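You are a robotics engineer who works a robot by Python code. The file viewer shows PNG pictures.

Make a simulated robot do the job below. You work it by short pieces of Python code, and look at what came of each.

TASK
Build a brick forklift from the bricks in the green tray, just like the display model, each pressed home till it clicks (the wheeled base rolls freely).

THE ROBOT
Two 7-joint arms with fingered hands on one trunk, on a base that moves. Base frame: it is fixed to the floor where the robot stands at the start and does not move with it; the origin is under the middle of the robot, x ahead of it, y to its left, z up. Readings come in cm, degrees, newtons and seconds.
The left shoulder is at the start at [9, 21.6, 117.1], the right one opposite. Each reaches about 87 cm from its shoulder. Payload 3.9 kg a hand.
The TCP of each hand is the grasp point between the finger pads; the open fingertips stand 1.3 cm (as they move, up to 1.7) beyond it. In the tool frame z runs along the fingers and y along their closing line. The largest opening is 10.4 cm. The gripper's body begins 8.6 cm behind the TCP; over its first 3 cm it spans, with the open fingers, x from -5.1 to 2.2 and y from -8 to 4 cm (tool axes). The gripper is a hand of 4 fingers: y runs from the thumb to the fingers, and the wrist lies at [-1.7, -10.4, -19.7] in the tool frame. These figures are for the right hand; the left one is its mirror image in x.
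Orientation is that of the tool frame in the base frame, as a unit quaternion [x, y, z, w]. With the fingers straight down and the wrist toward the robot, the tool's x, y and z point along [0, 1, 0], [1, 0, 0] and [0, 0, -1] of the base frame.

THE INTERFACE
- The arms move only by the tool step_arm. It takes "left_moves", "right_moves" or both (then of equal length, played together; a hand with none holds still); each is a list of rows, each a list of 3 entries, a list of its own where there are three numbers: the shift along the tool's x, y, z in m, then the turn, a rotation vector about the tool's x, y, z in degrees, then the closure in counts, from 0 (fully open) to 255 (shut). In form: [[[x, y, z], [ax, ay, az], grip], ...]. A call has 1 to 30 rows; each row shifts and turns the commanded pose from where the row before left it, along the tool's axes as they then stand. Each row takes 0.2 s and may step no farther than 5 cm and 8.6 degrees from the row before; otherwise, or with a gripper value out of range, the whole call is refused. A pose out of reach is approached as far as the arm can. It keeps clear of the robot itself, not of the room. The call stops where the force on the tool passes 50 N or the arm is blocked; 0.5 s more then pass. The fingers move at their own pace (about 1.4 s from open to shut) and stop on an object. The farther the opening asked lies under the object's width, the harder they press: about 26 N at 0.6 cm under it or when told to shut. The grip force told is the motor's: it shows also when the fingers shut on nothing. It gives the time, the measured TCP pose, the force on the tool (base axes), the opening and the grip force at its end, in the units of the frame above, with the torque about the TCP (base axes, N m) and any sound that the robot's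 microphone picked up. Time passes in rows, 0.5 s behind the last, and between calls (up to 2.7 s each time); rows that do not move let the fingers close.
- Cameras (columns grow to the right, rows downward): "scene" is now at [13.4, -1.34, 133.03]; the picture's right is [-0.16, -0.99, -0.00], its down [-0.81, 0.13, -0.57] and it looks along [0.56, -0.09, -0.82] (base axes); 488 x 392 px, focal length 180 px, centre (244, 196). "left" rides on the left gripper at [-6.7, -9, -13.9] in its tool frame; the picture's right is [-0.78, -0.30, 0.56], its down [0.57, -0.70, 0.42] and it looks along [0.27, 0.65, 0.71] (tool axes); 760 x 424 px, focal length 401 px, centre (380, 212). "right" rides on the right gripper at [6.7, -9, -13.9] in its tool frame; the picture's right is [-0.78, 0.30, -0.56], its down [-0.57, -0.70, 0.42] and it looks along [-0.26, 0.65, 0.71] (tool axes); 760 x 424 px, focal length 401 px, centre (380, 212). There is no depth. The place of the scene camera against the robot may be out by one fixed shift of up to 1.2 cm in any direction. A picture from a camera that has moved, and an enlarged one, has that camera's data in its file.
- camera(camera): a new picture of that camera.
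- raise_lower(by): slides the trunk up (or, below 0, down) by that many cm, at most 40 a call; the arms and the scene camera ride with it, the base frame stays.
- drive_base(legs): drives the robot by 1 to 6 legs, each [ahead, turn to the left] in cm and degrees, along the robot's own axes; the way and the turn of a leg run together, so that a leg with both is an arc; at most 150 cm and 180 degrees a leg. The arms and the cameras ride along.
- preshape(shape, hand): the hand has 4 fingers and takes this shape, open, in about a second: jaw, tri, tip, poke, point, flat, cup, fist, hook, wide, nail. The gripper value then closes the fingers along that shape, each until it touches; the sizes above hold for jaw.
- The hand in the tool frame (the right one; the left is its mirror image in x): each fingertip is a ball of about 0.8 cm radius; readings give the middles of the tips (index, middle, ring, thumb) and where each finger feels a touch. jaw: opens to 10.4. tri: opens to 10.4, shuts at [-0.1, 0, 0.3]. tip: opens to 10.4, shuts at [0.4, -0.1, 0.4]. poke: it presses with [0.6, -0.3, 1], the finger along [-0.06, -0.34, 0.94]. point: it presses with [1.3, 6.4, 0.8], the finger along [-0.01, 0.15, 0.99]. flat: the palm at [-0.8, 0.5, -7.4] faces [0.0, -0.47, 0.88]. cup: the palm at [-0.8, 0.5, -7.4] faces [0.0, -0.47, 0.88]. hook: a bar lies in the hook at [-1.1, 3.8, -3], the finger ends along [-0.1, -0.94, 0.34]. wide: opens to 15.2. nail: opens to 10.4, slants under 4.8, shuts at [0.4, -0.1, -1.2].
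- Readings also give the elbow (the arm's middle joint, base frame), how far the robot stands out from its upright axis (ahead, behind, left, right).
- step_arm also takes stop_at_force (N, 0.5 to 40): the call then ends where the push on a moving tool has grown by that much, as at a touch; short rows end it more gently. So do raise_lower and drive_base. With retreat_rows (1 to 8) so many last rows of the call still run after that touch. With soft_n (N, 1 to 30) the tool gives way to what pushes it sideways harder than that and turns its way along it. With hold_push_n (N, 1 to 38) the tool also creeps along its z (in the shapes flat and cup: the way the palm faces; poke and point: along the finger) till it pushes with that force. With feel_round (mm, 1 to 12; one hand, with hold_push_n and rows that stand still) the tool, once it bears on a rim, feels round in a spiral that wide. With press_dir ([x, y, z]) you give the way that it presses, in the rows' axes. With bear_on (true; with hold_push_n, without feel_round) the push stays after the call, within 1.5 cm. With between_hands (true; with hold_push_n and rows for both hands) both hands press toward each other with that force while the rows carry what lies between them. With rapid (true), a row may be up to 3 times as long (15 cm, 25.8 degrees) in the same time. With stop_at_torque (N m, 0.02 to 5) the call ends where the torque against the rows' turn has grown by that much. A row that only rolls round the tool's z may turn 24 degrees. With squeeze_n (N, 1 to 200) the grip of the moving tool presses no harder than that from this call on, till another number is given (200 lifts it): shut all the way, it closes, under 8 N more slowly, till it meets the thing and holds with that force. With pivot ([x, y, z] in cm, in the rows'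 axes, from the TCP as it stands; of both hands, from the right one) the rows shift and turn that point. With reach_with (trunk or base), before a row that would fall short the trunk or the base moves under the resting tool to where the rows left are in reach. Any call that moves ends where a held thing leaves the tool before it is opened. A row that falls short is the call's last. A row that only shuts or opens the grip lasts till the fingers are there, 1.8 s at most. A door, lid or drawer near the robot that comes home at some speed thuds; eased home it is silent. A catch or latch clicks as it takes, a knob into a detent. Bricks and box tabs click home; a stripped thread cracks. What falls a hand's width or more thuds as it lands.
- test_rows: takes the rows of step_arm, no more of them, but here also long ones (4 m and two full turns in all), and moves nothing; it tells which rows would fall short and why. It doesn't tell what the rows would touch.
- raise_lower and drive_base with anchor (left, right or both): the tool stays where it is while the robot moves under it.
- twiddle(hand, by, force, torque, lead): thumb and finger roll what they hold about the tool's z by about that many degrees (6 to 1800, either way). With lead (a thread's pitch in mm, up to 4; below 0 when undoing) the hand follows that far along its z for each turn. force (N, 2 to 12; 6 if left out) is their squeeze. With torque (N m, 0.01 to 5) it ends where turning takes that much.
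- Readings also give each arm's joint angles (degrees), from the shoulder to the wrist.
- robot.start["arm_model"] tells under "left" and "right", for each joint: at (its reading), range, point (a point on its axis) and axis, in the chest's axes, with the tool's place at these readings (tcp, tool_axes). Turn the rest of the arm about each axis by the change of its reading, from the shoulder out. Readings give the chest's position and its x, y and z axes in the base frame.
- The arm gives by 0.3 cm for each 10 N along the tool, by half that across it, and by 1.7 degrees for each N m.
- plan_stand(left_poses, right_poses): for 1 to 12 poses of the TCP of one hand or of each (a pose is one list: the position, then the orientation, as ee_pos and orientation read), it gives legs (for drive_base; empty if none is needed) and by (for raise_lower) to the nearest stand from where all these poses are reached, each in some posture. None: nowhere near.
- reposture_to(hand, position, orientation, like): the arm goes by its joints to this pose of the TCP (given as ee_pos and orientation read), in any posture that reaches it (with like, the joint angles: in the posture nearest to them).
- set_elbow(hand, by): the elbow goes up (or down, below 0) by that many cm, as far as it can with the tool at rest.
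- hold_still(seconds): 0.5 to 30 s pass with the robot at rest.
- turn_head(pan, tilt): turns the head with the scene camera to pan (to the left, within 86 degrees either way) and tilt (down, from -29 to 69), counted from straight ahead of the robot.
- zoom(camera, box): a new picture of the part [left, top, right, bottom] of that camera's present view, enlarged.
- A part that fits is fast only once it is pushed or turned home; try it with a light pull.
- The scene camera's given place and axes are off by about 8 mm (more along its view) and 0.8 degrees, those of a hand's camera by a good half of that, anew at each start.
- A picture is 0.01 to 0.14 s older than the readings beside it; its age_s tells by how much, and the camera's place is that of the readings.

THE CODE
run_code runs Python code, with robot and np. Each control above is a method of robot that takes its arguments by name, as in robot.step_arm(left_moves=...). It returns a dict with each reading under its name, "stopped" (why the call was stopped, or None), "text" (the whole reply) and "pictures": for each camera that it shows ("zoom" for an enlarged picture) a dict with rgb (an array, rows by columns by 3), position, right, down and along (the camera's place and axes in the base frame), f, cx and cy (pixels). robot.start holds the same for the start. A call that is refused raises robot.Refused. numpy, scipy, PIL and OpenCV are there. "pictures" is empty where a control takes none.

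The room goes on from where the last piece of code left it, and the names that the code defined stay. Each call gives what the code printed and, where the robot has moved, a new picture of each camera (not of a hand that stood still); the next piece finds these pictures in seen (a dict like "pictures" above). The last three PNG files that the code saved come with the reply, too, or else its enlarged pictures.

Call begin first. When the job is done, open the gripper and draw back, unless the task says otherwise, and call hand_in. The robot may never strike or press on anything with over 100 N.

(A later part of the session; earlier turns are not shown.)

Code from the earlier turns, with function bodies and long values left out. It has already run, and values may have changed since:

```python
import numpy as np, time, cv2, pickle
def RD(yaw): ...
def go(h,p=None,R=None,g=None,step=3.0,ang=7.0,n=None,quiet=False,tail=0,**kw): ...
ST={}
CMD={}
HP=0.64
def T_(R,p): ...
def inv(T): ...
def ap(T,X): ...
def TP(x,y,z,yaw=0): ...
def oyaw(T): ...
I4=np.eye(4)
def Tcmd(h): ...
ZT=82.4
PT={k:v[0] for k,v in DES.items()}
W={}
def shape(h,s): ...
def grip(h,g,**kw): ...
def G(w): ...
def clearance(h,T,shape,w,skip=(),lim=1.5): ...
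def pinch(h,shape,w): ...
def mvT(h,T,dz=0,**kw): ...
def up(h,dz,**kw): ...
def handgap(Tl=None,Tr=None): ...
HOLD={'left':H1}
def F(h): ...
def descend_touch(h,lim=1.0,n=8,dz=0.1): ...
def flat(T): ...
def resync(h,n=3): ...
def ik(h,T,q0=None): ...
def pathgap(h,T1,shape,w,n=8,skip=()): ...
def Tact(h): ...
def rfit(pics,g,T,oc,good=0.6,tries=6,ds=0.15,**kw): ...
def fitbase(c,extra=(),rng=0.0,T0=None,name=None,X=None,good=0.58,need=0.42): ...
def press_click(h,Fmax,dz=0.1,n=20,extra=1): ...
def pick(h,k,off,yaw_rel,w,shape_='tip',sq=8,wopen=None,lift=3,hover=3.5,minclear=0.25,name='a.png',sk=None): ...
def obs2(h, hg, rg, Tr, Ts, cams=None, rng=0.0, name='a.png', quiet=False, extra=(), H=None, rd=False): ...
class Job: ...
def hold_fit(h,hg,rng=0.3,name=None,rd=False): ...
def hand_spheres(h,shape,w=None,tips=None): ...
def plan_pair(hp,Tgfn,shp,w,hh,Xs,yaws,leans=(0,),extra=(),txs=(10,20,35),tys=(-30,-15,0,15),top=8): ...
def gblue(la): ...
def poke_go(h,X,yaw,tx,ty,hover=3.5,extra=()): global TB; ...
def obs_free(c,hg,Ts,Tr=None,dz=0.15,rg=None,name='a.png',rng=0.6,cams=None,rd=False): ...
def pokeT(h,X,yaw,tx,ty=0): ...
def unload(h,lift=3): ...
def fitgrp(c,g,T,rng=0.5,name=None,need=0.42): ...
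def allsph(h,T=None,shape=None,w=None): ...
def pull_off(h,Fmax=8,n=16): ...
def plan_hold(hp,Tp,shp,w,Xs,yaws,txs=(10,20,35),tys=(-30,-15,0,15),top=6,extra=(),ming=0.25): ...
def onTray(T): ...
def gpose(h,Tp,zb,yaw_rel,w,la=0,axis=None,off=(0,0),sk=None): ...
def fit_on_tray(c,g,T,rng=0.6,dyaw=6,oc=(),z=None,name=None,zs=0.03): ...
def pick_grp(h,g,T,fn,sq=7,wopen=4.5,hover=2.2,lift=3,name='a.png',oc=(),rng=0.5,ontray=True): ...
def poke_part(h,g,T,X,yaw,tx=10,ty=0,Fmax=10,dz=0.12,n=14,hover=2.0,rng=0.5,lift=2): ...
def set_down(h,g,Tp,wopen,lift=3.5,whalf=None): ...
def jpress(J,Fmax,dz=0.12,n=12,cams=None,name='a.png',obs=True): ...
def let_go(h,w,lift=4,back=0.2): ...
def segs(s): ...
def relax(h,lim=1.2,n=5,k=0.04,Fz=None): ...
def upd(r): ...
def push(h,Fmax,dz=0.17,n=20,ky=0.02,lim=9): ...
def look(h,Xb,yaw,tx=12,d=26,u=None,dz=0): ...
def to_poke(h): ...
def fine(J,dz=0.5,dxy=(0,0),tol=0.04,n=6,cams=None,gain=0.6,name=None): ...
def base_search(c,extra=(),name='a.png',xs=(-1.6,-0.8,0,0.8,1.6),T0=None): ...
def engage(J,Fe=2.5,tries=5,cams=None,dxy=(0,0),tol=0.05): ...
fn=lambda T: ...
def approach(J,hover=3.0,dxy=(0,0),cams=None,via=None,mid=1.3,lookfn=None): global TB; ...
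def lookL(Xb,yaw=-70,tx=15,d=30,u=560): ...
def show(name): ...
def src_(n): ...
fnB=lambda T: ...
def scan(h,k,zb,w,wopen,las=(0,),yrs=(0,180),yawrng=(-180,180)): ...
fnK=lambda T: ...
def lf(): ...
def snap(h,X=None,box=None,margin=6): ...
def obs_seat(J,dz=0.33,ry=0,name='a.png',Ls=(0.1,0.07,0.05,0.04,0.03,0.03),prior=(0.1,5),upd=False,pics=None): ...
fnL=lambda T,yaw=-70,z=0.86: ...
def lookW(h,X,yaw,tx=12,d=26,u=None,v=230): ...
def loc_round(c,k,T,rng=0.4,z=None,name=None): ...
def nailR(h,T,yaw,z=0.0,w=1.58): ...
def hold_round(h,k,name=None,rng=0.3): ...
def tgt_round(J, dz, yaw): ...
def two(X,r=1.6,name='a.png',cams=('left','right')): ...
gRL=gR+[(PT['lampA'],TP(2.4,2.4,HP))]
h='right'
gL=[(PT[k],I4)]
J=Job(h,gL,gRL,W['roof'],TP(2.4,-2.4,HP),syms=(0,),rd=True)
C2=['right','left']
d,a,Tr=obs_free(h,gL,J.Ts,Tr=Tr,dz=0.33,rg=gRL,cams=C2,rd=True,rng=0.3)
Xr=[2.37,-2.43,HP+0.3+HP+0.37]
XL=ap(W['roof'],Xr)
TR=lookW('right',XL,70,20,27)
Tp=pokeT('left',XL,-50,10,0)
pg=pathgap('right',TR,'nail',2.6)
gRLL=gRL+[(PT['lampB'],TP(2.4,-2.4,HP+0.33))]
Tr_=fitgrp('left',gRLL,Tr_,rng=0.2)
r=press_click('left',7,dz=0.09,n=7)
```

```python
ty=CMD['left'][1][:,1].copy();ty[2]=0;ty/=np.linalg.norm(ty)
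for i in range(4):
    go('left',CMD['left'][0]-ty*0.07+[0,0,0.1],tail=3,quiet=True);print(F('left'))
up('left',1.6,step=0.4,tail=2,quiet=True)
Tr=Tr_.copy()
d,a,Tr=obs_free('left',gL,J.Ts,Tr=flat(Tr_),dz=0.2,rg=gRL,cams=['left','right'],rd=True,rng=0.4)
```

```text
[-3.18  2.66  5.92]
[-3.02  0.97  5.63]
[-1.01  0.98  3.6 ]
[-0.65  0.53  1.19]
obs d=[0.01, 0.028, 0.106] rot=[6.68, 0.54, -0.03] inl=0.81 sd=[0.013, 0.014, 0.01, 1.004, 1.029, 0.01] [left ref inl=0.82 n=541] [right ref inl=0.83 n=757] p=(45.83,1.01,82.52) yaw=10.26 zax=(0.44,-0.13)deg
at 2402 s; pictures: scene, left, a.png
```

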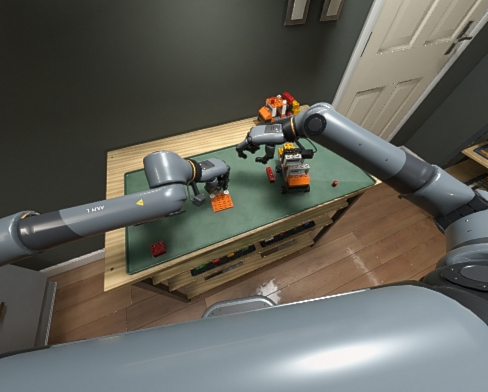

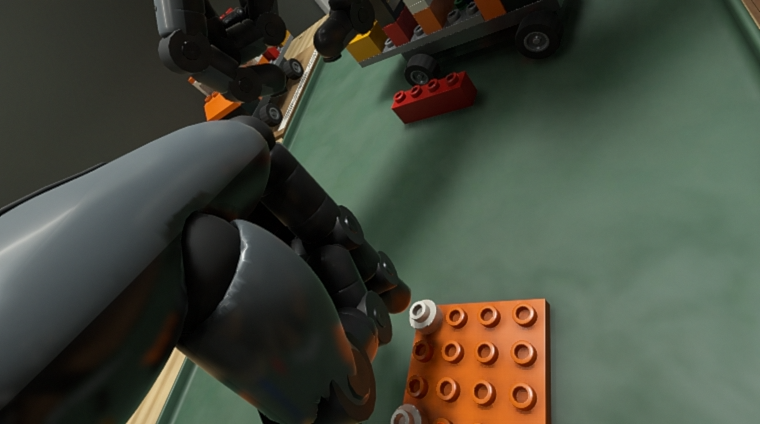

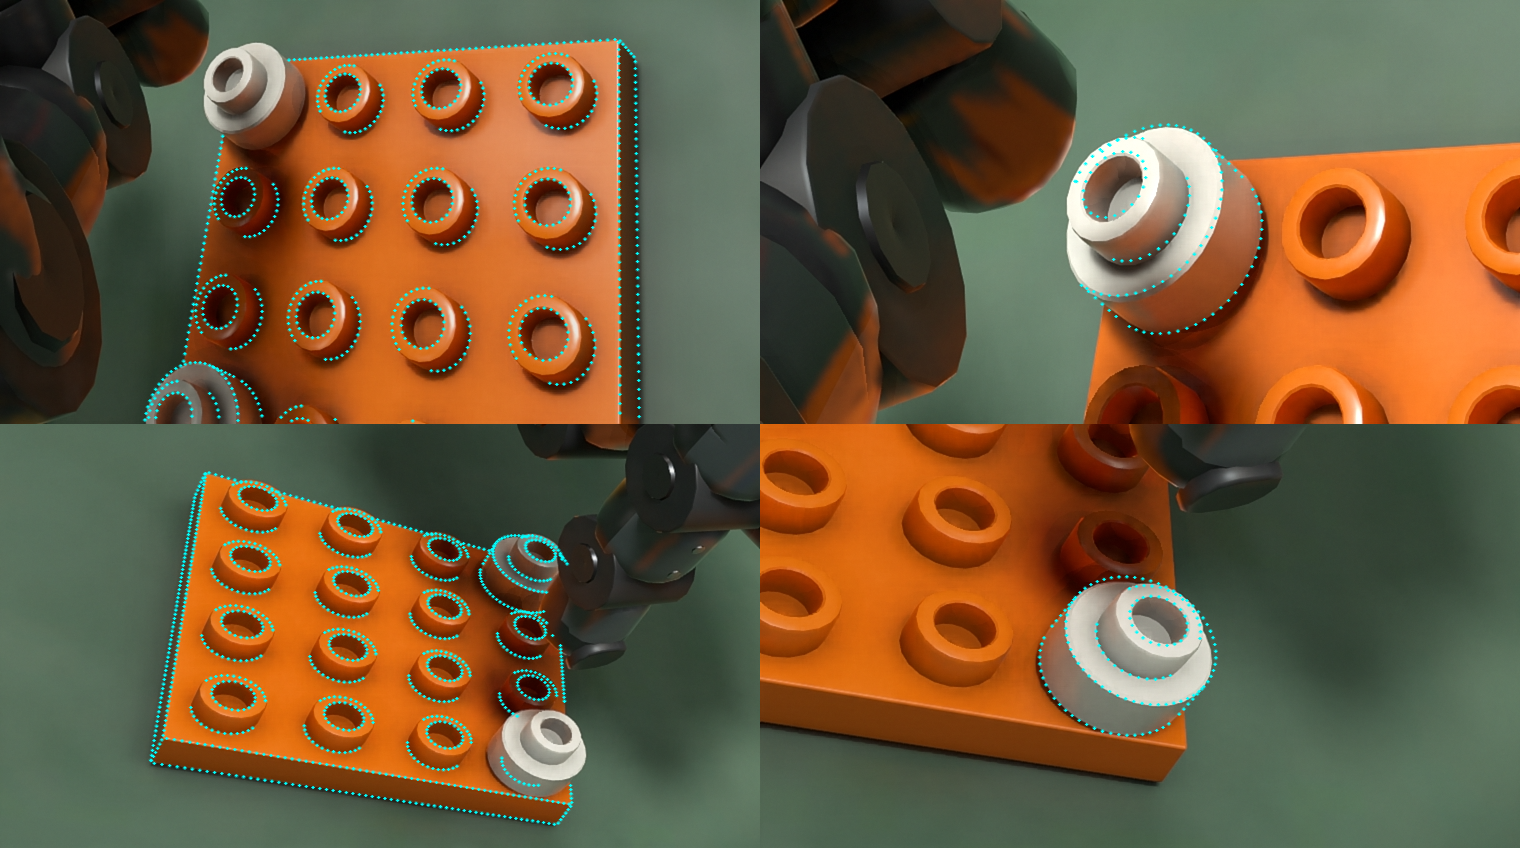

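```python
Xr=[2.43,-2.42,HP+0.12+HP+0.37];yw,tx=-5,20
Tp=pokeT('left',ap(flat(Tr),Xr),yw,tx,0);print(handgap(Tp,None),ik('left',Tp)[1:],pathgap('left',TP(0,0,2)@Tp,'poke',0))
assert handgap(Tp,None)>1.5
mvT('left',Tp,2.0,quiet=True,tail=2);resync('left')
gRLL=gRL+[(PT['lampB'],TP(2.4,-2.4,HP+0.1))]
Tr_=fitgrp('left',gRLL,W['roof'],rng=0.6)
mvT('left',pokeT('left',ap(Tr_,Xr),yw,tx,0),0.6,quiet=True,tail=2,step=0.5)
Tr_=fitgrp('left',gRLL,Tr_,rng=0.2)
mvT('left',pokeT('left',ap(Tr_,Xr),yw,tx,0),0.15,quiet=True,tail=2,step=0.3,stop_at_force=2);print(F('left'))
descend_touch('left',lim=0.7,n=8,dz=0.07);print(ST['left_touch'])
two(XL,r=1.3)
```

```text
6.2 (0.0021062575540289822, 23.12411681626135) [4.43 2.62]
resync left [ 0.06  0.02 -0.1 ] [-0.1  -0.05 -0.04]
fit left p=(45.84,0.94,82.53) yaw=10.30 zax=(0.39,-0.04)deg 0.79 468
fit left p=(45.92,0.96,82.58) yaw=10.32 zax=(0.34,-0.06)deg 0.83 373
[-0.46  0.08 -0.53]
touch after 7 F [-0.16  0.05  1.17] M [-0.03, 0.0, 0.0] {}
[[-0.69, -0.08, 1.0], None, None, None]
at 2415 s; pictures: scene, left, a.png
```

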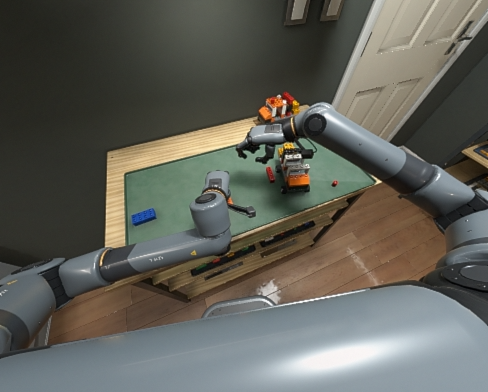

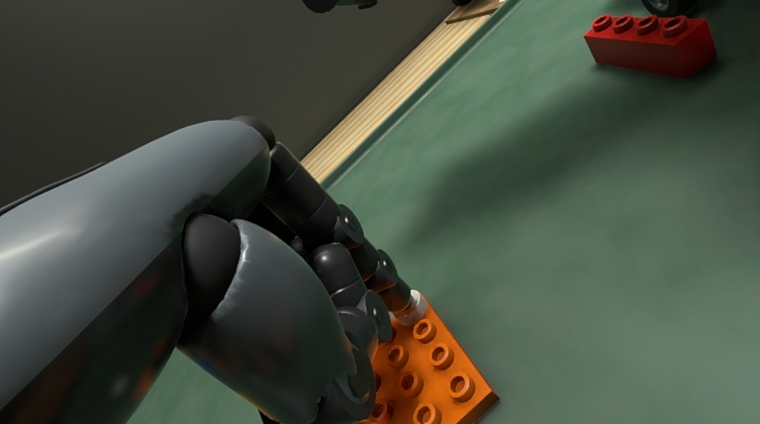

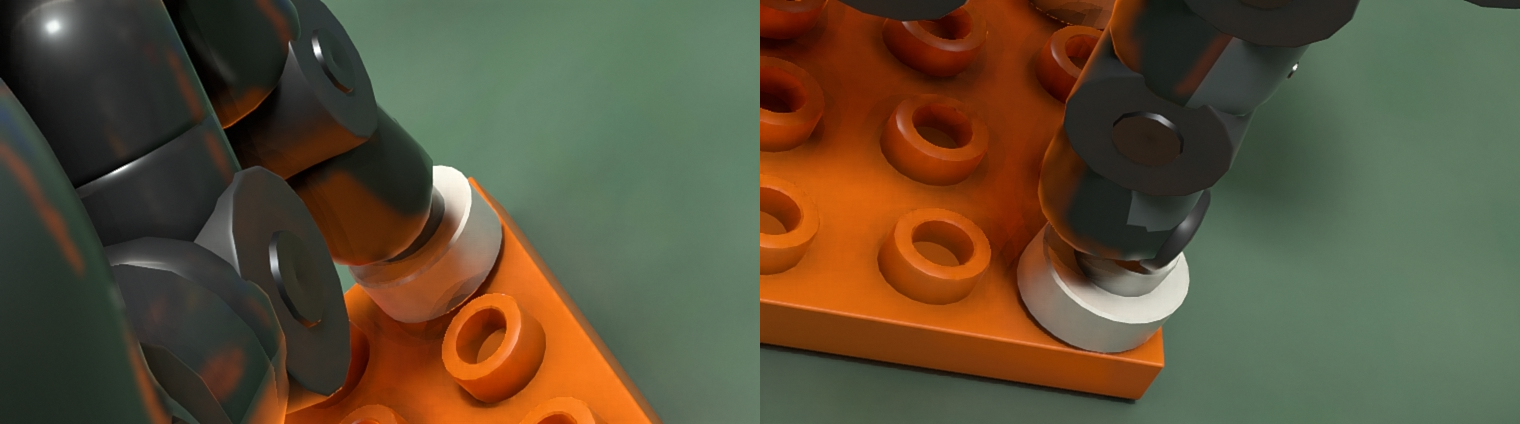

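```python
r=press_click('left',9,dz=0.08,n=8);print(r,ST['left_touch'])
two(XL,r=1.3)
```

```text
>>> heard click at 2420.9
Fz [3.5, 2.7, 4.2, 6.6, 7.9, 8.7, 9.9] last F [-0.34  1.56  9.92] M [-0.07, -0.04, -0.02] [(5, {'heard': 'click'})]
True [[-0.91, 0.32, 1.11], None, None, None]
at 2422 s; pictures: scene, a.png
```

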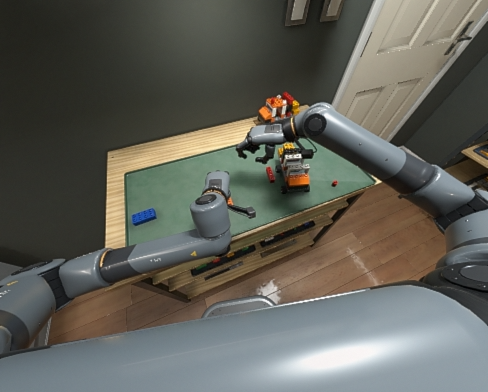

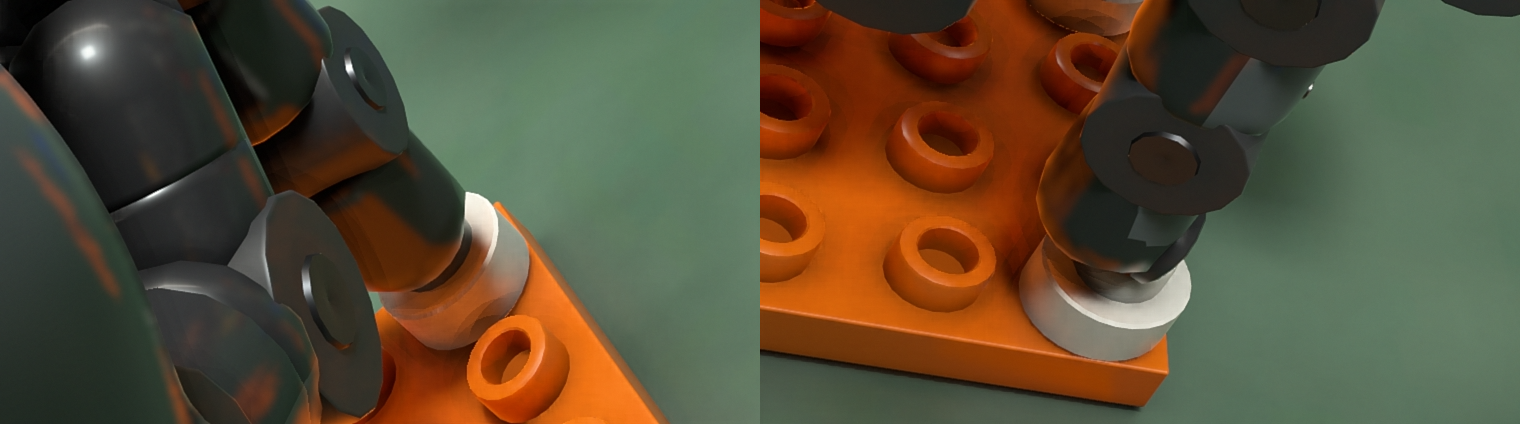

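```python
relax('left',lim=0.7,Fz=3,n=4);unload('left',lift=3)
gRLL=gRL+[(PT['lampB'],TP(2.4,-2.4,HP))]
T=fitgrp('right',gRLL,W['roof'],rng=0.5,name='b.png');W['roof']=TP(T[0,3],T[1,3],ZT,oyaw(T))
h='right';k='beacon';gC=[(PT[k],I4)]
T1=Tcmd(h).copy();T1[:3,3]=[53,-11,101];print(pathgap(h,T1,'nail',2.6));mvT(h,T1,quiet=True)
YW=70;ZC=1.5
fnC=lambda T,yaw=YW: T_(RD(yaw),T[:3,3]+[0,0,ZC]-RD(yaw)@pinch(h,'tip',1.56))
Tg=fnC(W[k]);T2=Tg.copy();T2[2,3]=101;pg=pathgap(h,T2,'nail',2.6);print(pg);assert pg.min()>3;mvT(h,T2,quiet=True)
shape(h,'tip');grip(h,G(3.0),tail=2,quiet=True)
print(clearance(h,Tg,'tip',3,skip=(k,),lim=5),ik(h,Tg)[1:])
mvT(h,Tg,4.5,quiet=True,tail=2);resync(h)
W[k]=loc_round(h,k,W[k],rng=1.2,name='a.png');print(ST['right_fingertips'])
```

```text
relax left [ 0.35 -0.32  2.49]
fit right p=(45.65,0.94,82.37) yaw=10.47 zax=(0.31,0.08)deg 0.8 875
[5.98 6.49]
[11.04  8.54]
{'tray': 0.67} (0.0009161788424399474, 40.48161144483444)
resync right [ 0.11 -0.07 -0.  ] [-0.13 -0.09  0.11]
round right p=(47.16,-39.03,82.37) yaw=0.00 zax=(0.00,0.00)deg 0.83 216
[[0.84, 2.17, 0.4], [-1.13, -0.17, -4.68], [-2.98, -0.73, -5.42], [0.05, -2.4, 0.28]]
at 2437 s; pictures: scene, right, left, b.png, a.png
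```

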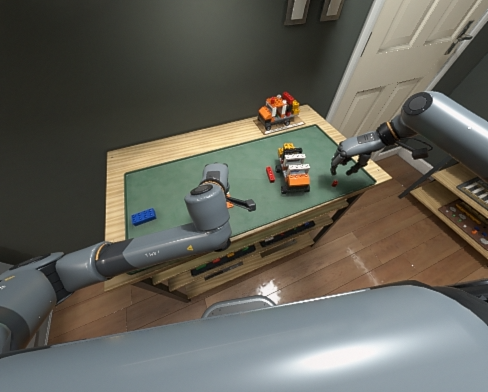

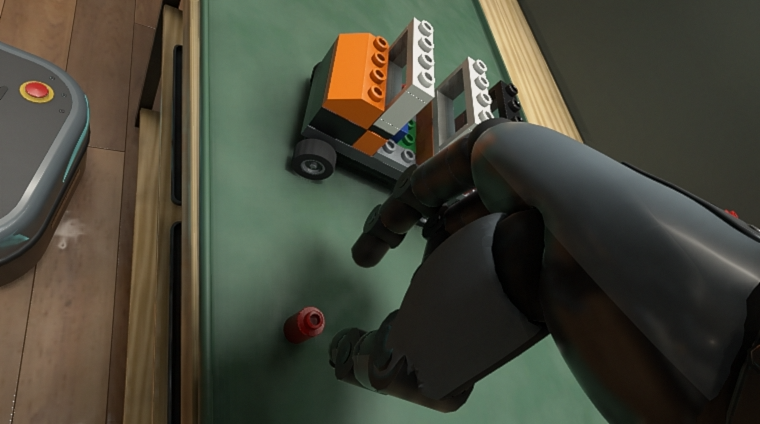

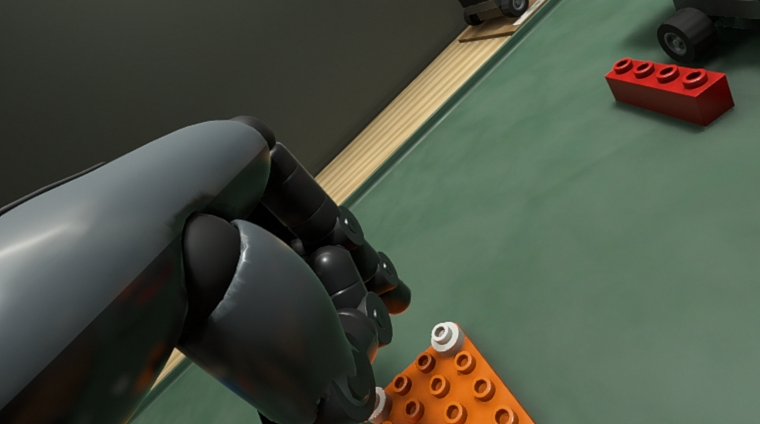

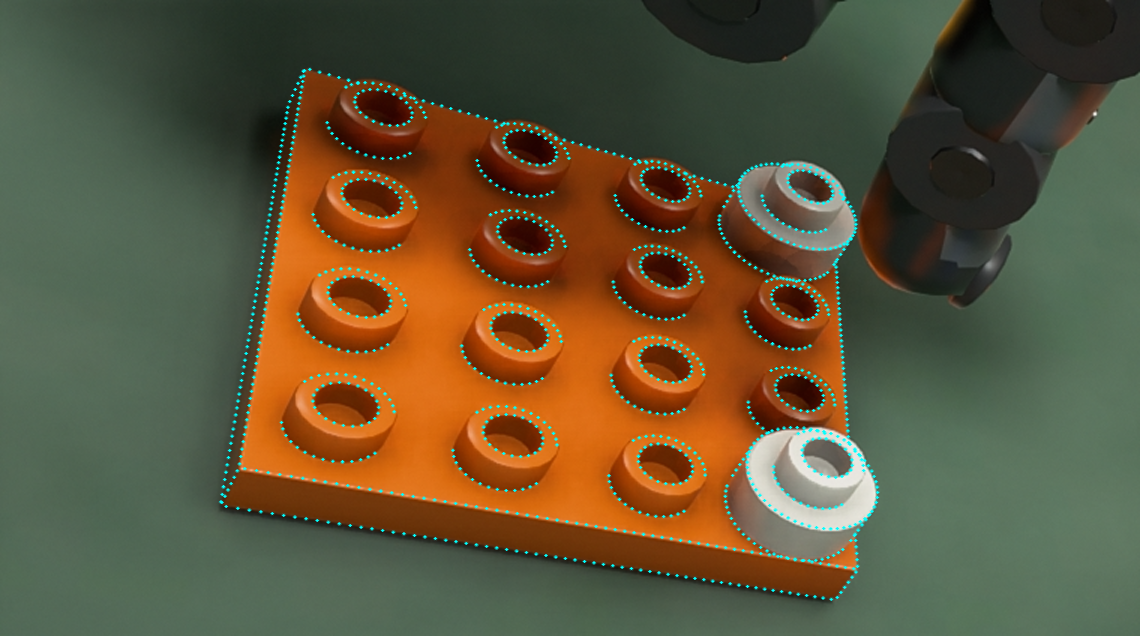

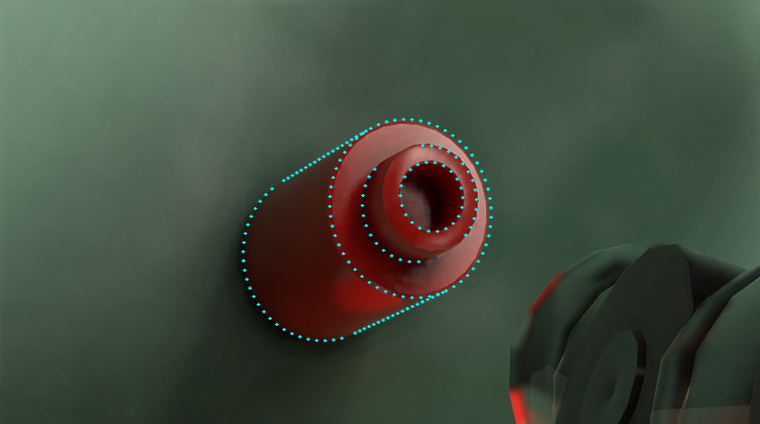

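```python
mvT(h,fnC(W[k]),2.2,quiet=True,tail=2,step=0.8)
W[k]=loc_round(h,k,W[k])
mvT(h,fnC(W[k]),0.0,quiet=True,tail=2,step=0.5,stop_at_force=2)
W[k]=loc_round(h,k,W[k],rng=0.2)
mvT(h,fnC(W[k]),-0.15,quiet=True,tail=2,step=0.5)
descend_touch(h,lim=0.6,n=9,dz=0.07);print(CMD[h][0],ST['right_touch'])
zt=CMD[h][0][2]-1.43
W[k]=loc_round(h,k,W[k],z=zt,rng=0.2);print(zt,(inv(Tcmd(h))@W[k])[:3,3])
up(h,0.3,tail=1,quiet=True)
W[k][2,3]+=0.03*F(h)[2]*0
mvT(h,fnC(W[k]),0.0,quiet=True,tail=3,step=0.3)
W[k]=loc_round(h,k,W[k],z=zt+0.03,rng=0.2,name='a.png');HOLD[h]=inv(Tcmd(h))@W[k];print(HOLD[h][:3,3],pinch(h,'tip',1.56),ST['right_fingertips'][::3])
```

```text
round right p=(47.01,-39.01,82.37) yaw=0.00 zax=(0.00,0.00)deg 0.77 216
round right p=(47.15,-38.95,82.37) yaw=0.00 zax=(0.00,0.00)deg 0.81 216
touch after 7 F [-0.26  0.22  2.14] M [0.1, 0.02, -0.03] {}
[ 47.55 -39.04  83.58] [[1.28, 2.25, 1.25], None, None, None]
round right p=(47.11,-39.01,82.15) yaw=0.00 zax=(0.00,0.00)deg 0.81 216
82.15000000000003 [ 0.43 -0.12  1.43]
round right p=(47.10,-39.02,82.18) yaw=0.00 zax=(0.00,0.00)deg 0.85 216
[ 0.41 -0.06  1.82] [ 0.41 -0.05  0.35] [[0.88, 2.25, 0.53], [0.0, -2.43, 0.19]]
at 2448 s; pictures: scene, right, a.png
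```

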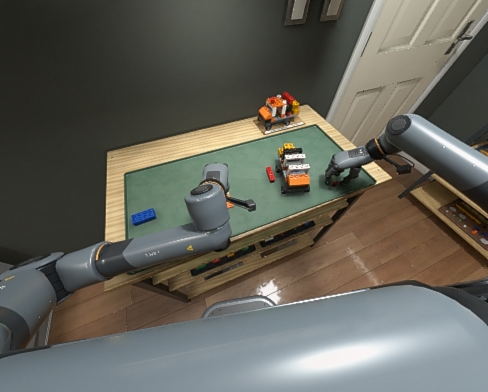

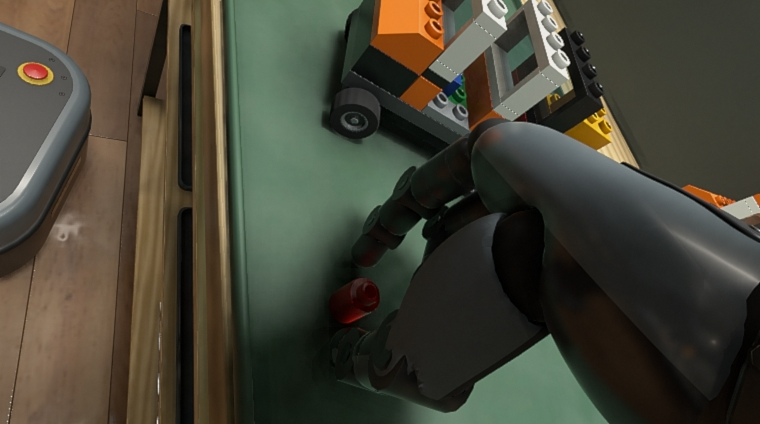

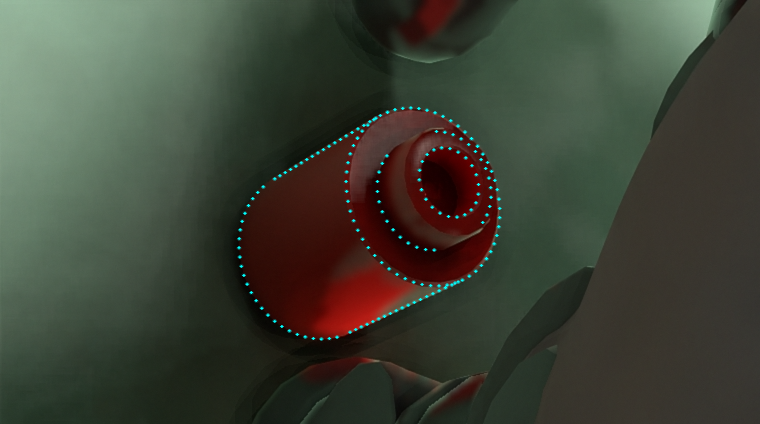

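```python
r=grip(h,255,squeeze_n=6,tail=4,quiet=True);print('w',ST[h+'_gripper_width'],F(h),ST[h+'_touch'],ST['right_fingertips'][::3])
r=up(h,1.0,step=0.4,tail=3,quiet=True);print('w',ST[h+'_gripper_width'],F(h),ST[h+'_touch'],r['stopped'])
hold_round(h,k,name='a.png');
```

```text
w 1.05 [-0.01 -0.05  0.08] [[0.6, 0.48, 0.36], None, None, [0.18, -0.99, 0.3]] [[0.72, 0.97, 0.43], [-0.1, -1.64, 0.34]]
w 1.09 [ 0.16  0.09 -0.18] [[0.52, 0.44, 0.41], None, None, [0.14, -1.09, 0.31]] None
hold [ 0.36 -0.19  1.85] tilt(tool x,y) [-0.   2.9] z 83.15 0.86 w 1.09
at 2452 s; pictures: scene, right, a.png
```

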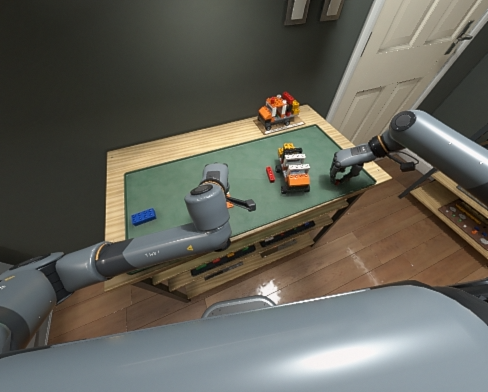

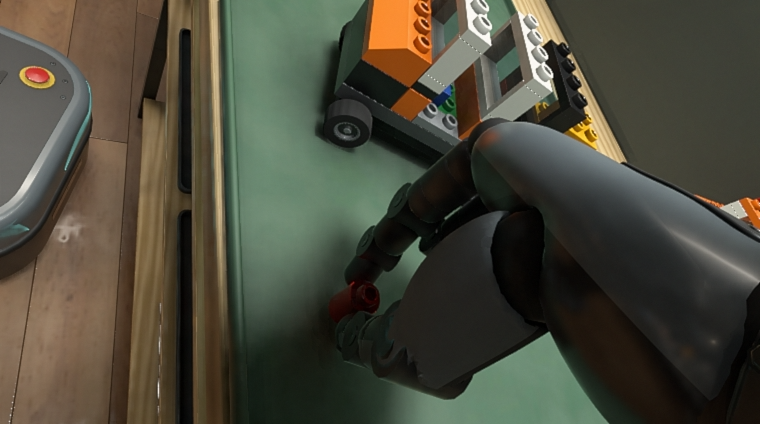

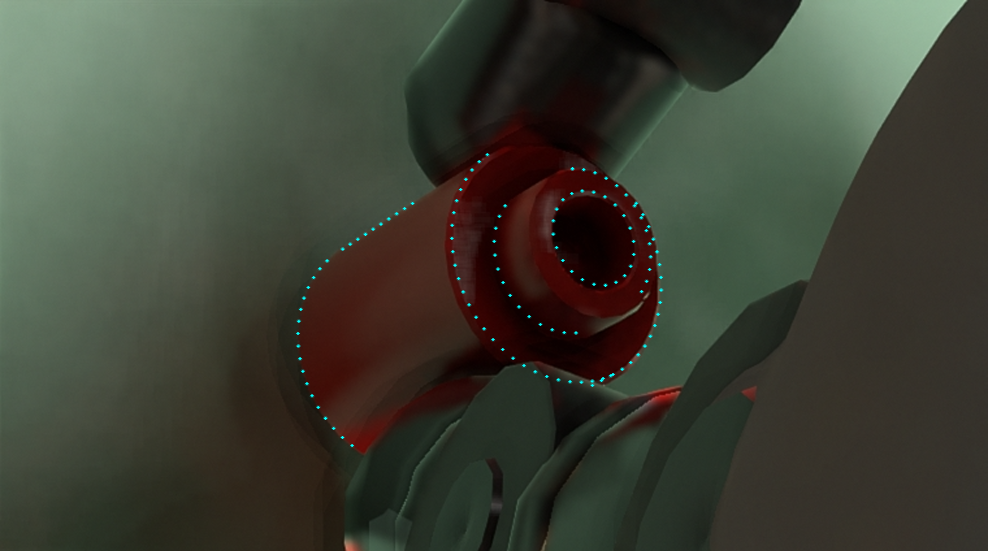

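```python
J=Job(h,gC,gRLL,W['roof'],TP(-2.4,-0.8,HP),syms=(0,),rd=True);YW=80
Tt=tgt_round(J,2.2,YW);Xb=ap(W['roof'],[-1.6,-0.8,1.2])
for yaw in (-45,-60,-75):
    TL=lookW('left',Xb,yaw,20,27);print(yaw,np.round(TL[:3,3],1),handgap(TL,Tt),handgap(TL,tgt_round(J,0,YW)),np.round(ik('left',TL)[1:],1),pathgap('left',TL,'poke',0))
print(ik(h,Tt)[1:],clearance(h,tgt_round(J,0,YW),'tip',1.5,skip=(k,)))
```

```text
-45 [45.3 10.5 92.1] 4.7 4.9 [0. 5.] [32.49  4.25]
-60 [48.   9.9 92.1] 4.5 4.6 [0.  7.9] [32.76  4.25]
-75 [50.5  8.6 92.1] 4.3 4.4 [ 0.  20.9] [32.97  4.25]
(0.0030841094677006397, 14.883032592152972) {'roof': 0.26, 'tray': 1.29}
at 2452 s; pictures: none, as the robot has not moved
```

```python
TL=lookW('left',Xb,-70,20,27);mvT('left',TL,quiet=True,tail=2);resync('left')
up(h,2.2,step=0.5,quiet=True);z=CMD[h][0][2]
R55=tgt_round(J,2.2,55)[:3,:3]
for p,R in [((60,-39),R55),((72,-37),R55),((72,-14),R55),((56,-7),Tt[:3,:3])]:
    T=T_(R,[*p,z+0.6]);pg=pathgap(h,T,'tip',1.5,skip=(k,));print(p,pg,np.round(ik(h,T)[1:],1));assert pg[0]>2 and pg[1]>1.5
    mvT(h,T,step=1.5,ang=3,quiet=True)
hold_round(h,k)
Tt=tgt_round(J,2.4,YW);pg=pathgap(h,Tt,'tip',1.5,skip=(k,));print(pg,CMD[h][0],Tt[:3,3]);mvT(h,Tt,step=1.2,ang=3,quiet=True,tail=2);resync(h)
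hold_round(h,k)
W['roof'],q=fit_on_tray(h,gRLL,W['roof'],rng=0.7,dyaw=4.5,zs=0.3,oc=[(PT[k],Tcmd(h)@HOLD[h])]);J.Tr=W['roof'].copy()
J.obs(cams=C2)
J.to(1.0,rot=True);J.obs(cams=C2,name='a.png')
```

```text
resync left [ 0.12 -0.11 -0.02] [ 0.24 -0.25  0.24]
(60, -39) [41.9  3.7] [ 0. 46.]
(72, -37) [43.39  4.2 ] [ 0.  32.3]
(72, -14) [24.54  4.2 ] [ 0.  55.5]
(56, -7) [10.99  4.2 ] [ 0.  39.1]
hold [ 0.34 -0.22  1.85] tilt(tool x,y) [-0.3  2.3] z 85.94 0.83 w 1.08
[4.11 2.69] [56.  -7.  87.8] [43.79 -0.2  87.3 ]
resync right [0.16 0.01 0.12] [ 0.14 -0.16 -0.18]
hold [ 0.32 -0.25  1.84] tilt(tool x,y) [ 0.1 -0.3] z 85.97 0.83 w 0.91
tray fit p=(46.00,0.95,82.44) yaw=10.60 zax=(-0.00,0.00)deg 0.86 535
obs d=[-0.185, 0.014, 2.9] rot=[2.45, -1.27, 0.03] inl=0.75 sd=[0.018, 0.019, 0.022, 0.618, 0.565, 0.01] [right ref inl=0.84 n=430] [left ref inl=0.8 n=879] p=(46.00,0.95,82.44) yaw=10.59 zax=(-0.00,0.01)deg
obs d=[-0.103, -0.03, 1.192] rot=[-0.08, -0.29, -0.0] inl=0.76 sd=[0.012, 0.021, 0.017, 0.66, 0.459, 0.01] [right ref inl=0.78 n=342] [left ref inl=0.77 n=771] p=(46.02,0.93,82.42) yaw=10.62 zax=(-0.01,0.01)deg
at 2476 s; pictures: scene, right, left, a.png
```

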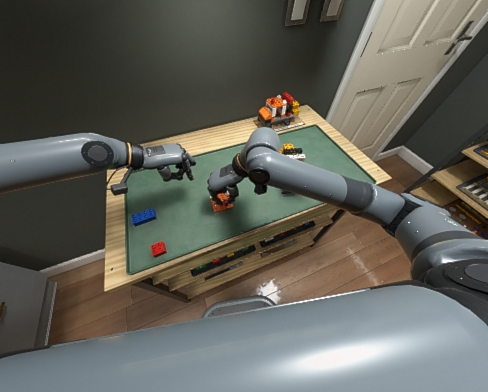

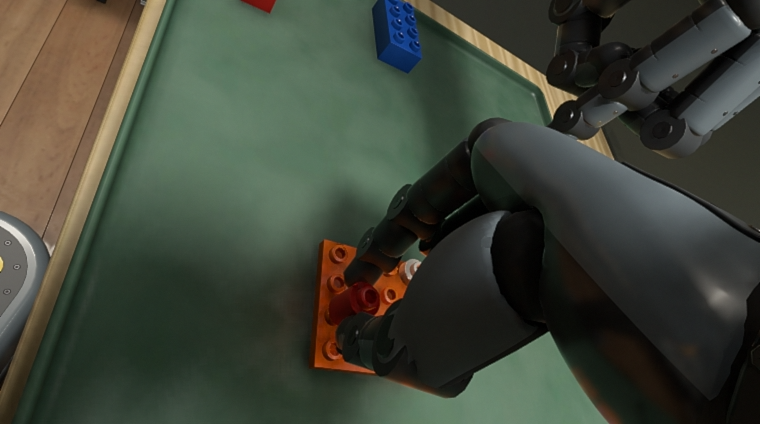

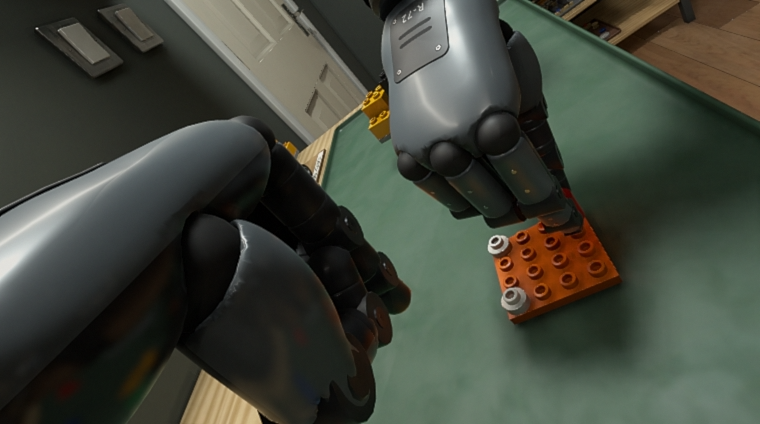

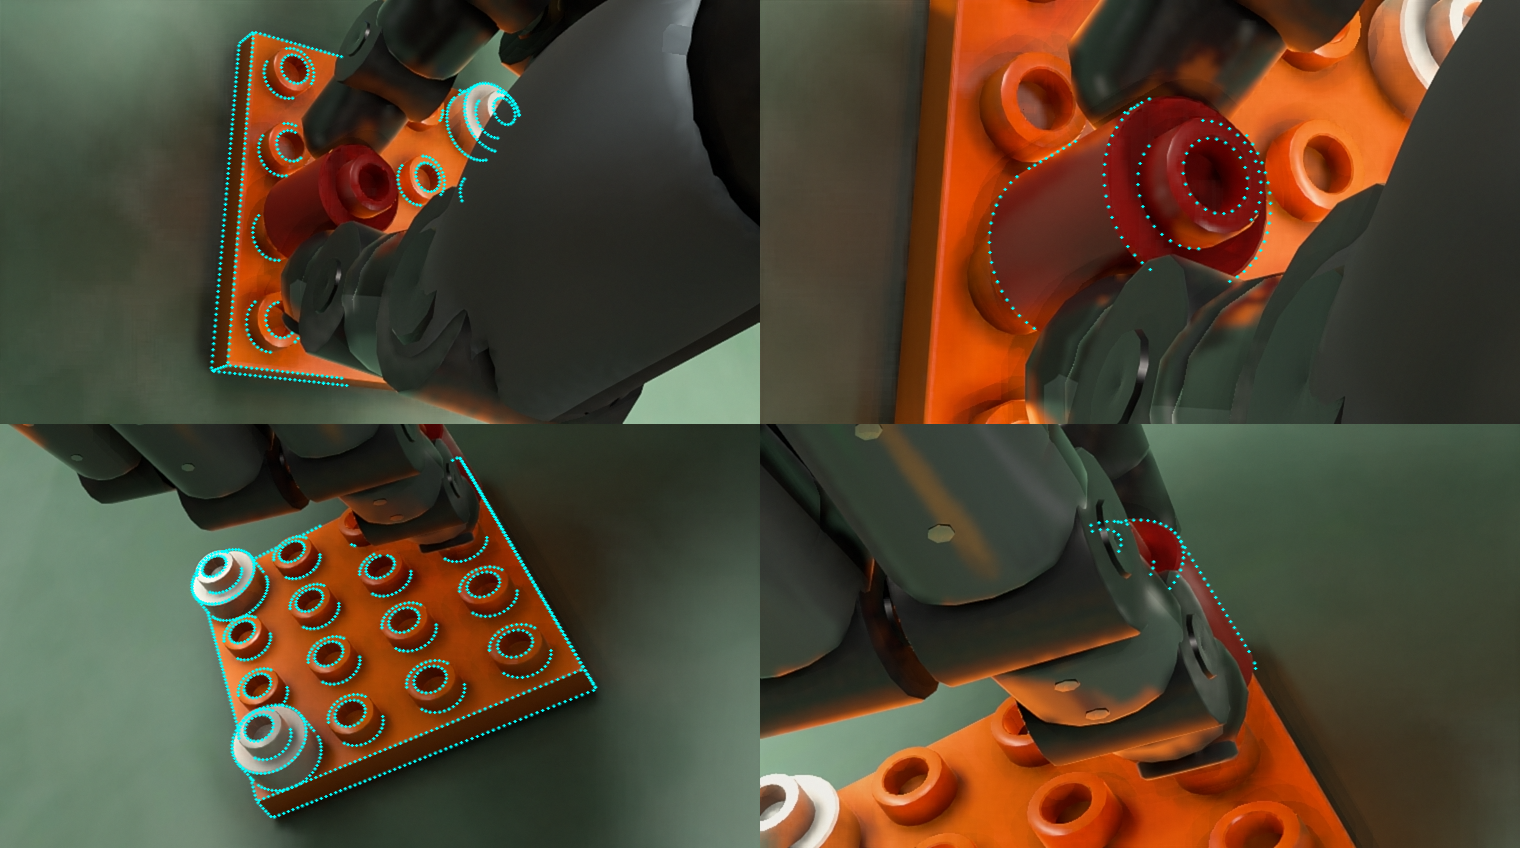

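```python
T=tgt_round(J,1.3,52);print(ik(h,T)[1:],handgap(None,T));mvT(h,T,step=1,ang=3,quiet=True,tail=2)
J.obs(cams=C2,rng=0.3);J.to(0.8,rot=np.abs(J.a[:2]).max()>1.5);J.obs(cams=C2,name='a.png')
```

```text
(0.003502389979204737, 11.761634435680662) 4.3
obs d=[-0.093, 0.233, 1.447] rot=[-0.21, -0.21, -0.0] inl=0.79 sd=[0.012, 0.015, 0.012, 0.499, 0.412, 0.01] [right ref inl=0.81 n=358] [left ref inl=0.77 n=757] p=(46.09,0.72,82.34) yaw=10.52 zax=(-0.01,0.01)deg
obs d=[0.065, -0.054, 0.757] rot=[-0.06, 1.01, 0.0] inl=0.78 sd=[0.012, 0.014, 0.012, 0.482, 0.405, 0.01] [right ref inl=0.79 n=354] [left ref inl=0.81 n=716] p=(46.02,0.77,82.37) yaw=10.42 zax=(-0.01,0.01)deg
at 2479 s; pictures: scene, right, a.png
```

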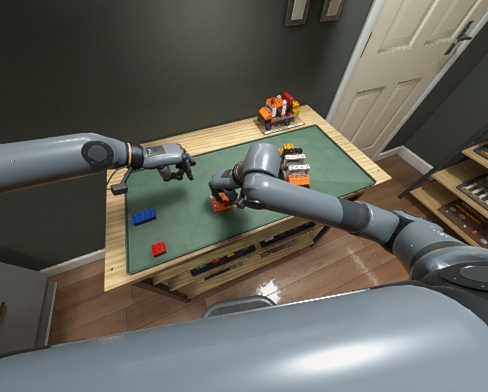

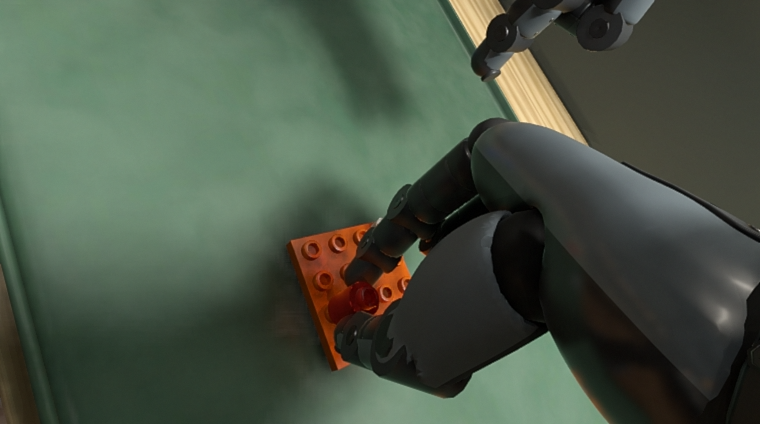

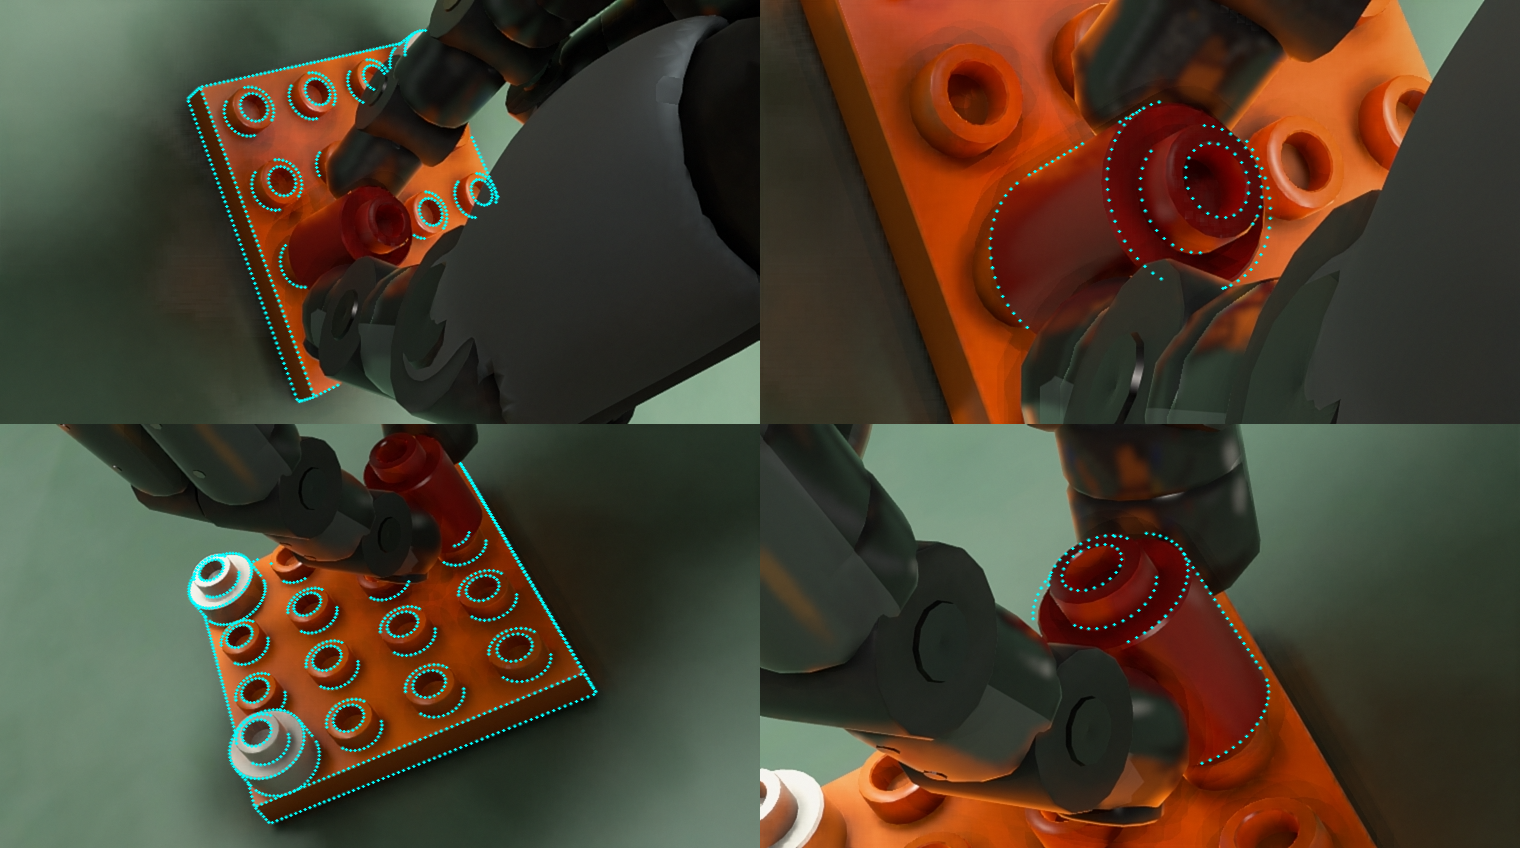

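```python
print(engage(J,Fe=1.3,tries=2,cams=C2));print(ST['right_touch'])
```

```text
obs d=[-0.056, -0.131, 0.601] rot=[-0.36, 1.04, 0.01] inl=0.81 sd=[0.013, 0.015, 0.012, 0.504, 0.435, 0.01] [right ref inl=0.78 n=348] [left ref inl=0.78 n=706] p=(46.08,0.89,82.35) yaw=10.42 zax=(-0.01,0.00)deg
obs d=[-0.007, -0.031, 0.477] rot=[-0.29, 1.21, 0.01] inl=0.78 sd=[0.015, 0.016, 0.012, 0.516, 0.47, 0.01] [right ref inl=0.78 n=338] [left ref inl=0.79 n=687] p=(46.06,0.86,82.39) yaw=10.44 zax=(-0.01,0.00)deg
Fz [0.1, 1.0, 2.0] last F [ 0.08 -0.04  1.98] M [0.03, 0.0, 0.02] []
obs d=[0.002, -0.002, 0.342] rot=[-0.11, 1.46, 0.01] inl=0.78 sd=[0.015, 0.016, 0.012, 0.526, 0.485, 0.01] [right ref inl=0.76 n=330] [left ref inl=0.78 n=663] p=(46.05,0.84,82.29) yaw=10.74 zax=(-0.00,0.00)deg
True
[[0.55, 0.35, 0.42], None, None, [0.24, -1.08, 0.28]]
at 2483 s; pictures: scene, right, a.png
```

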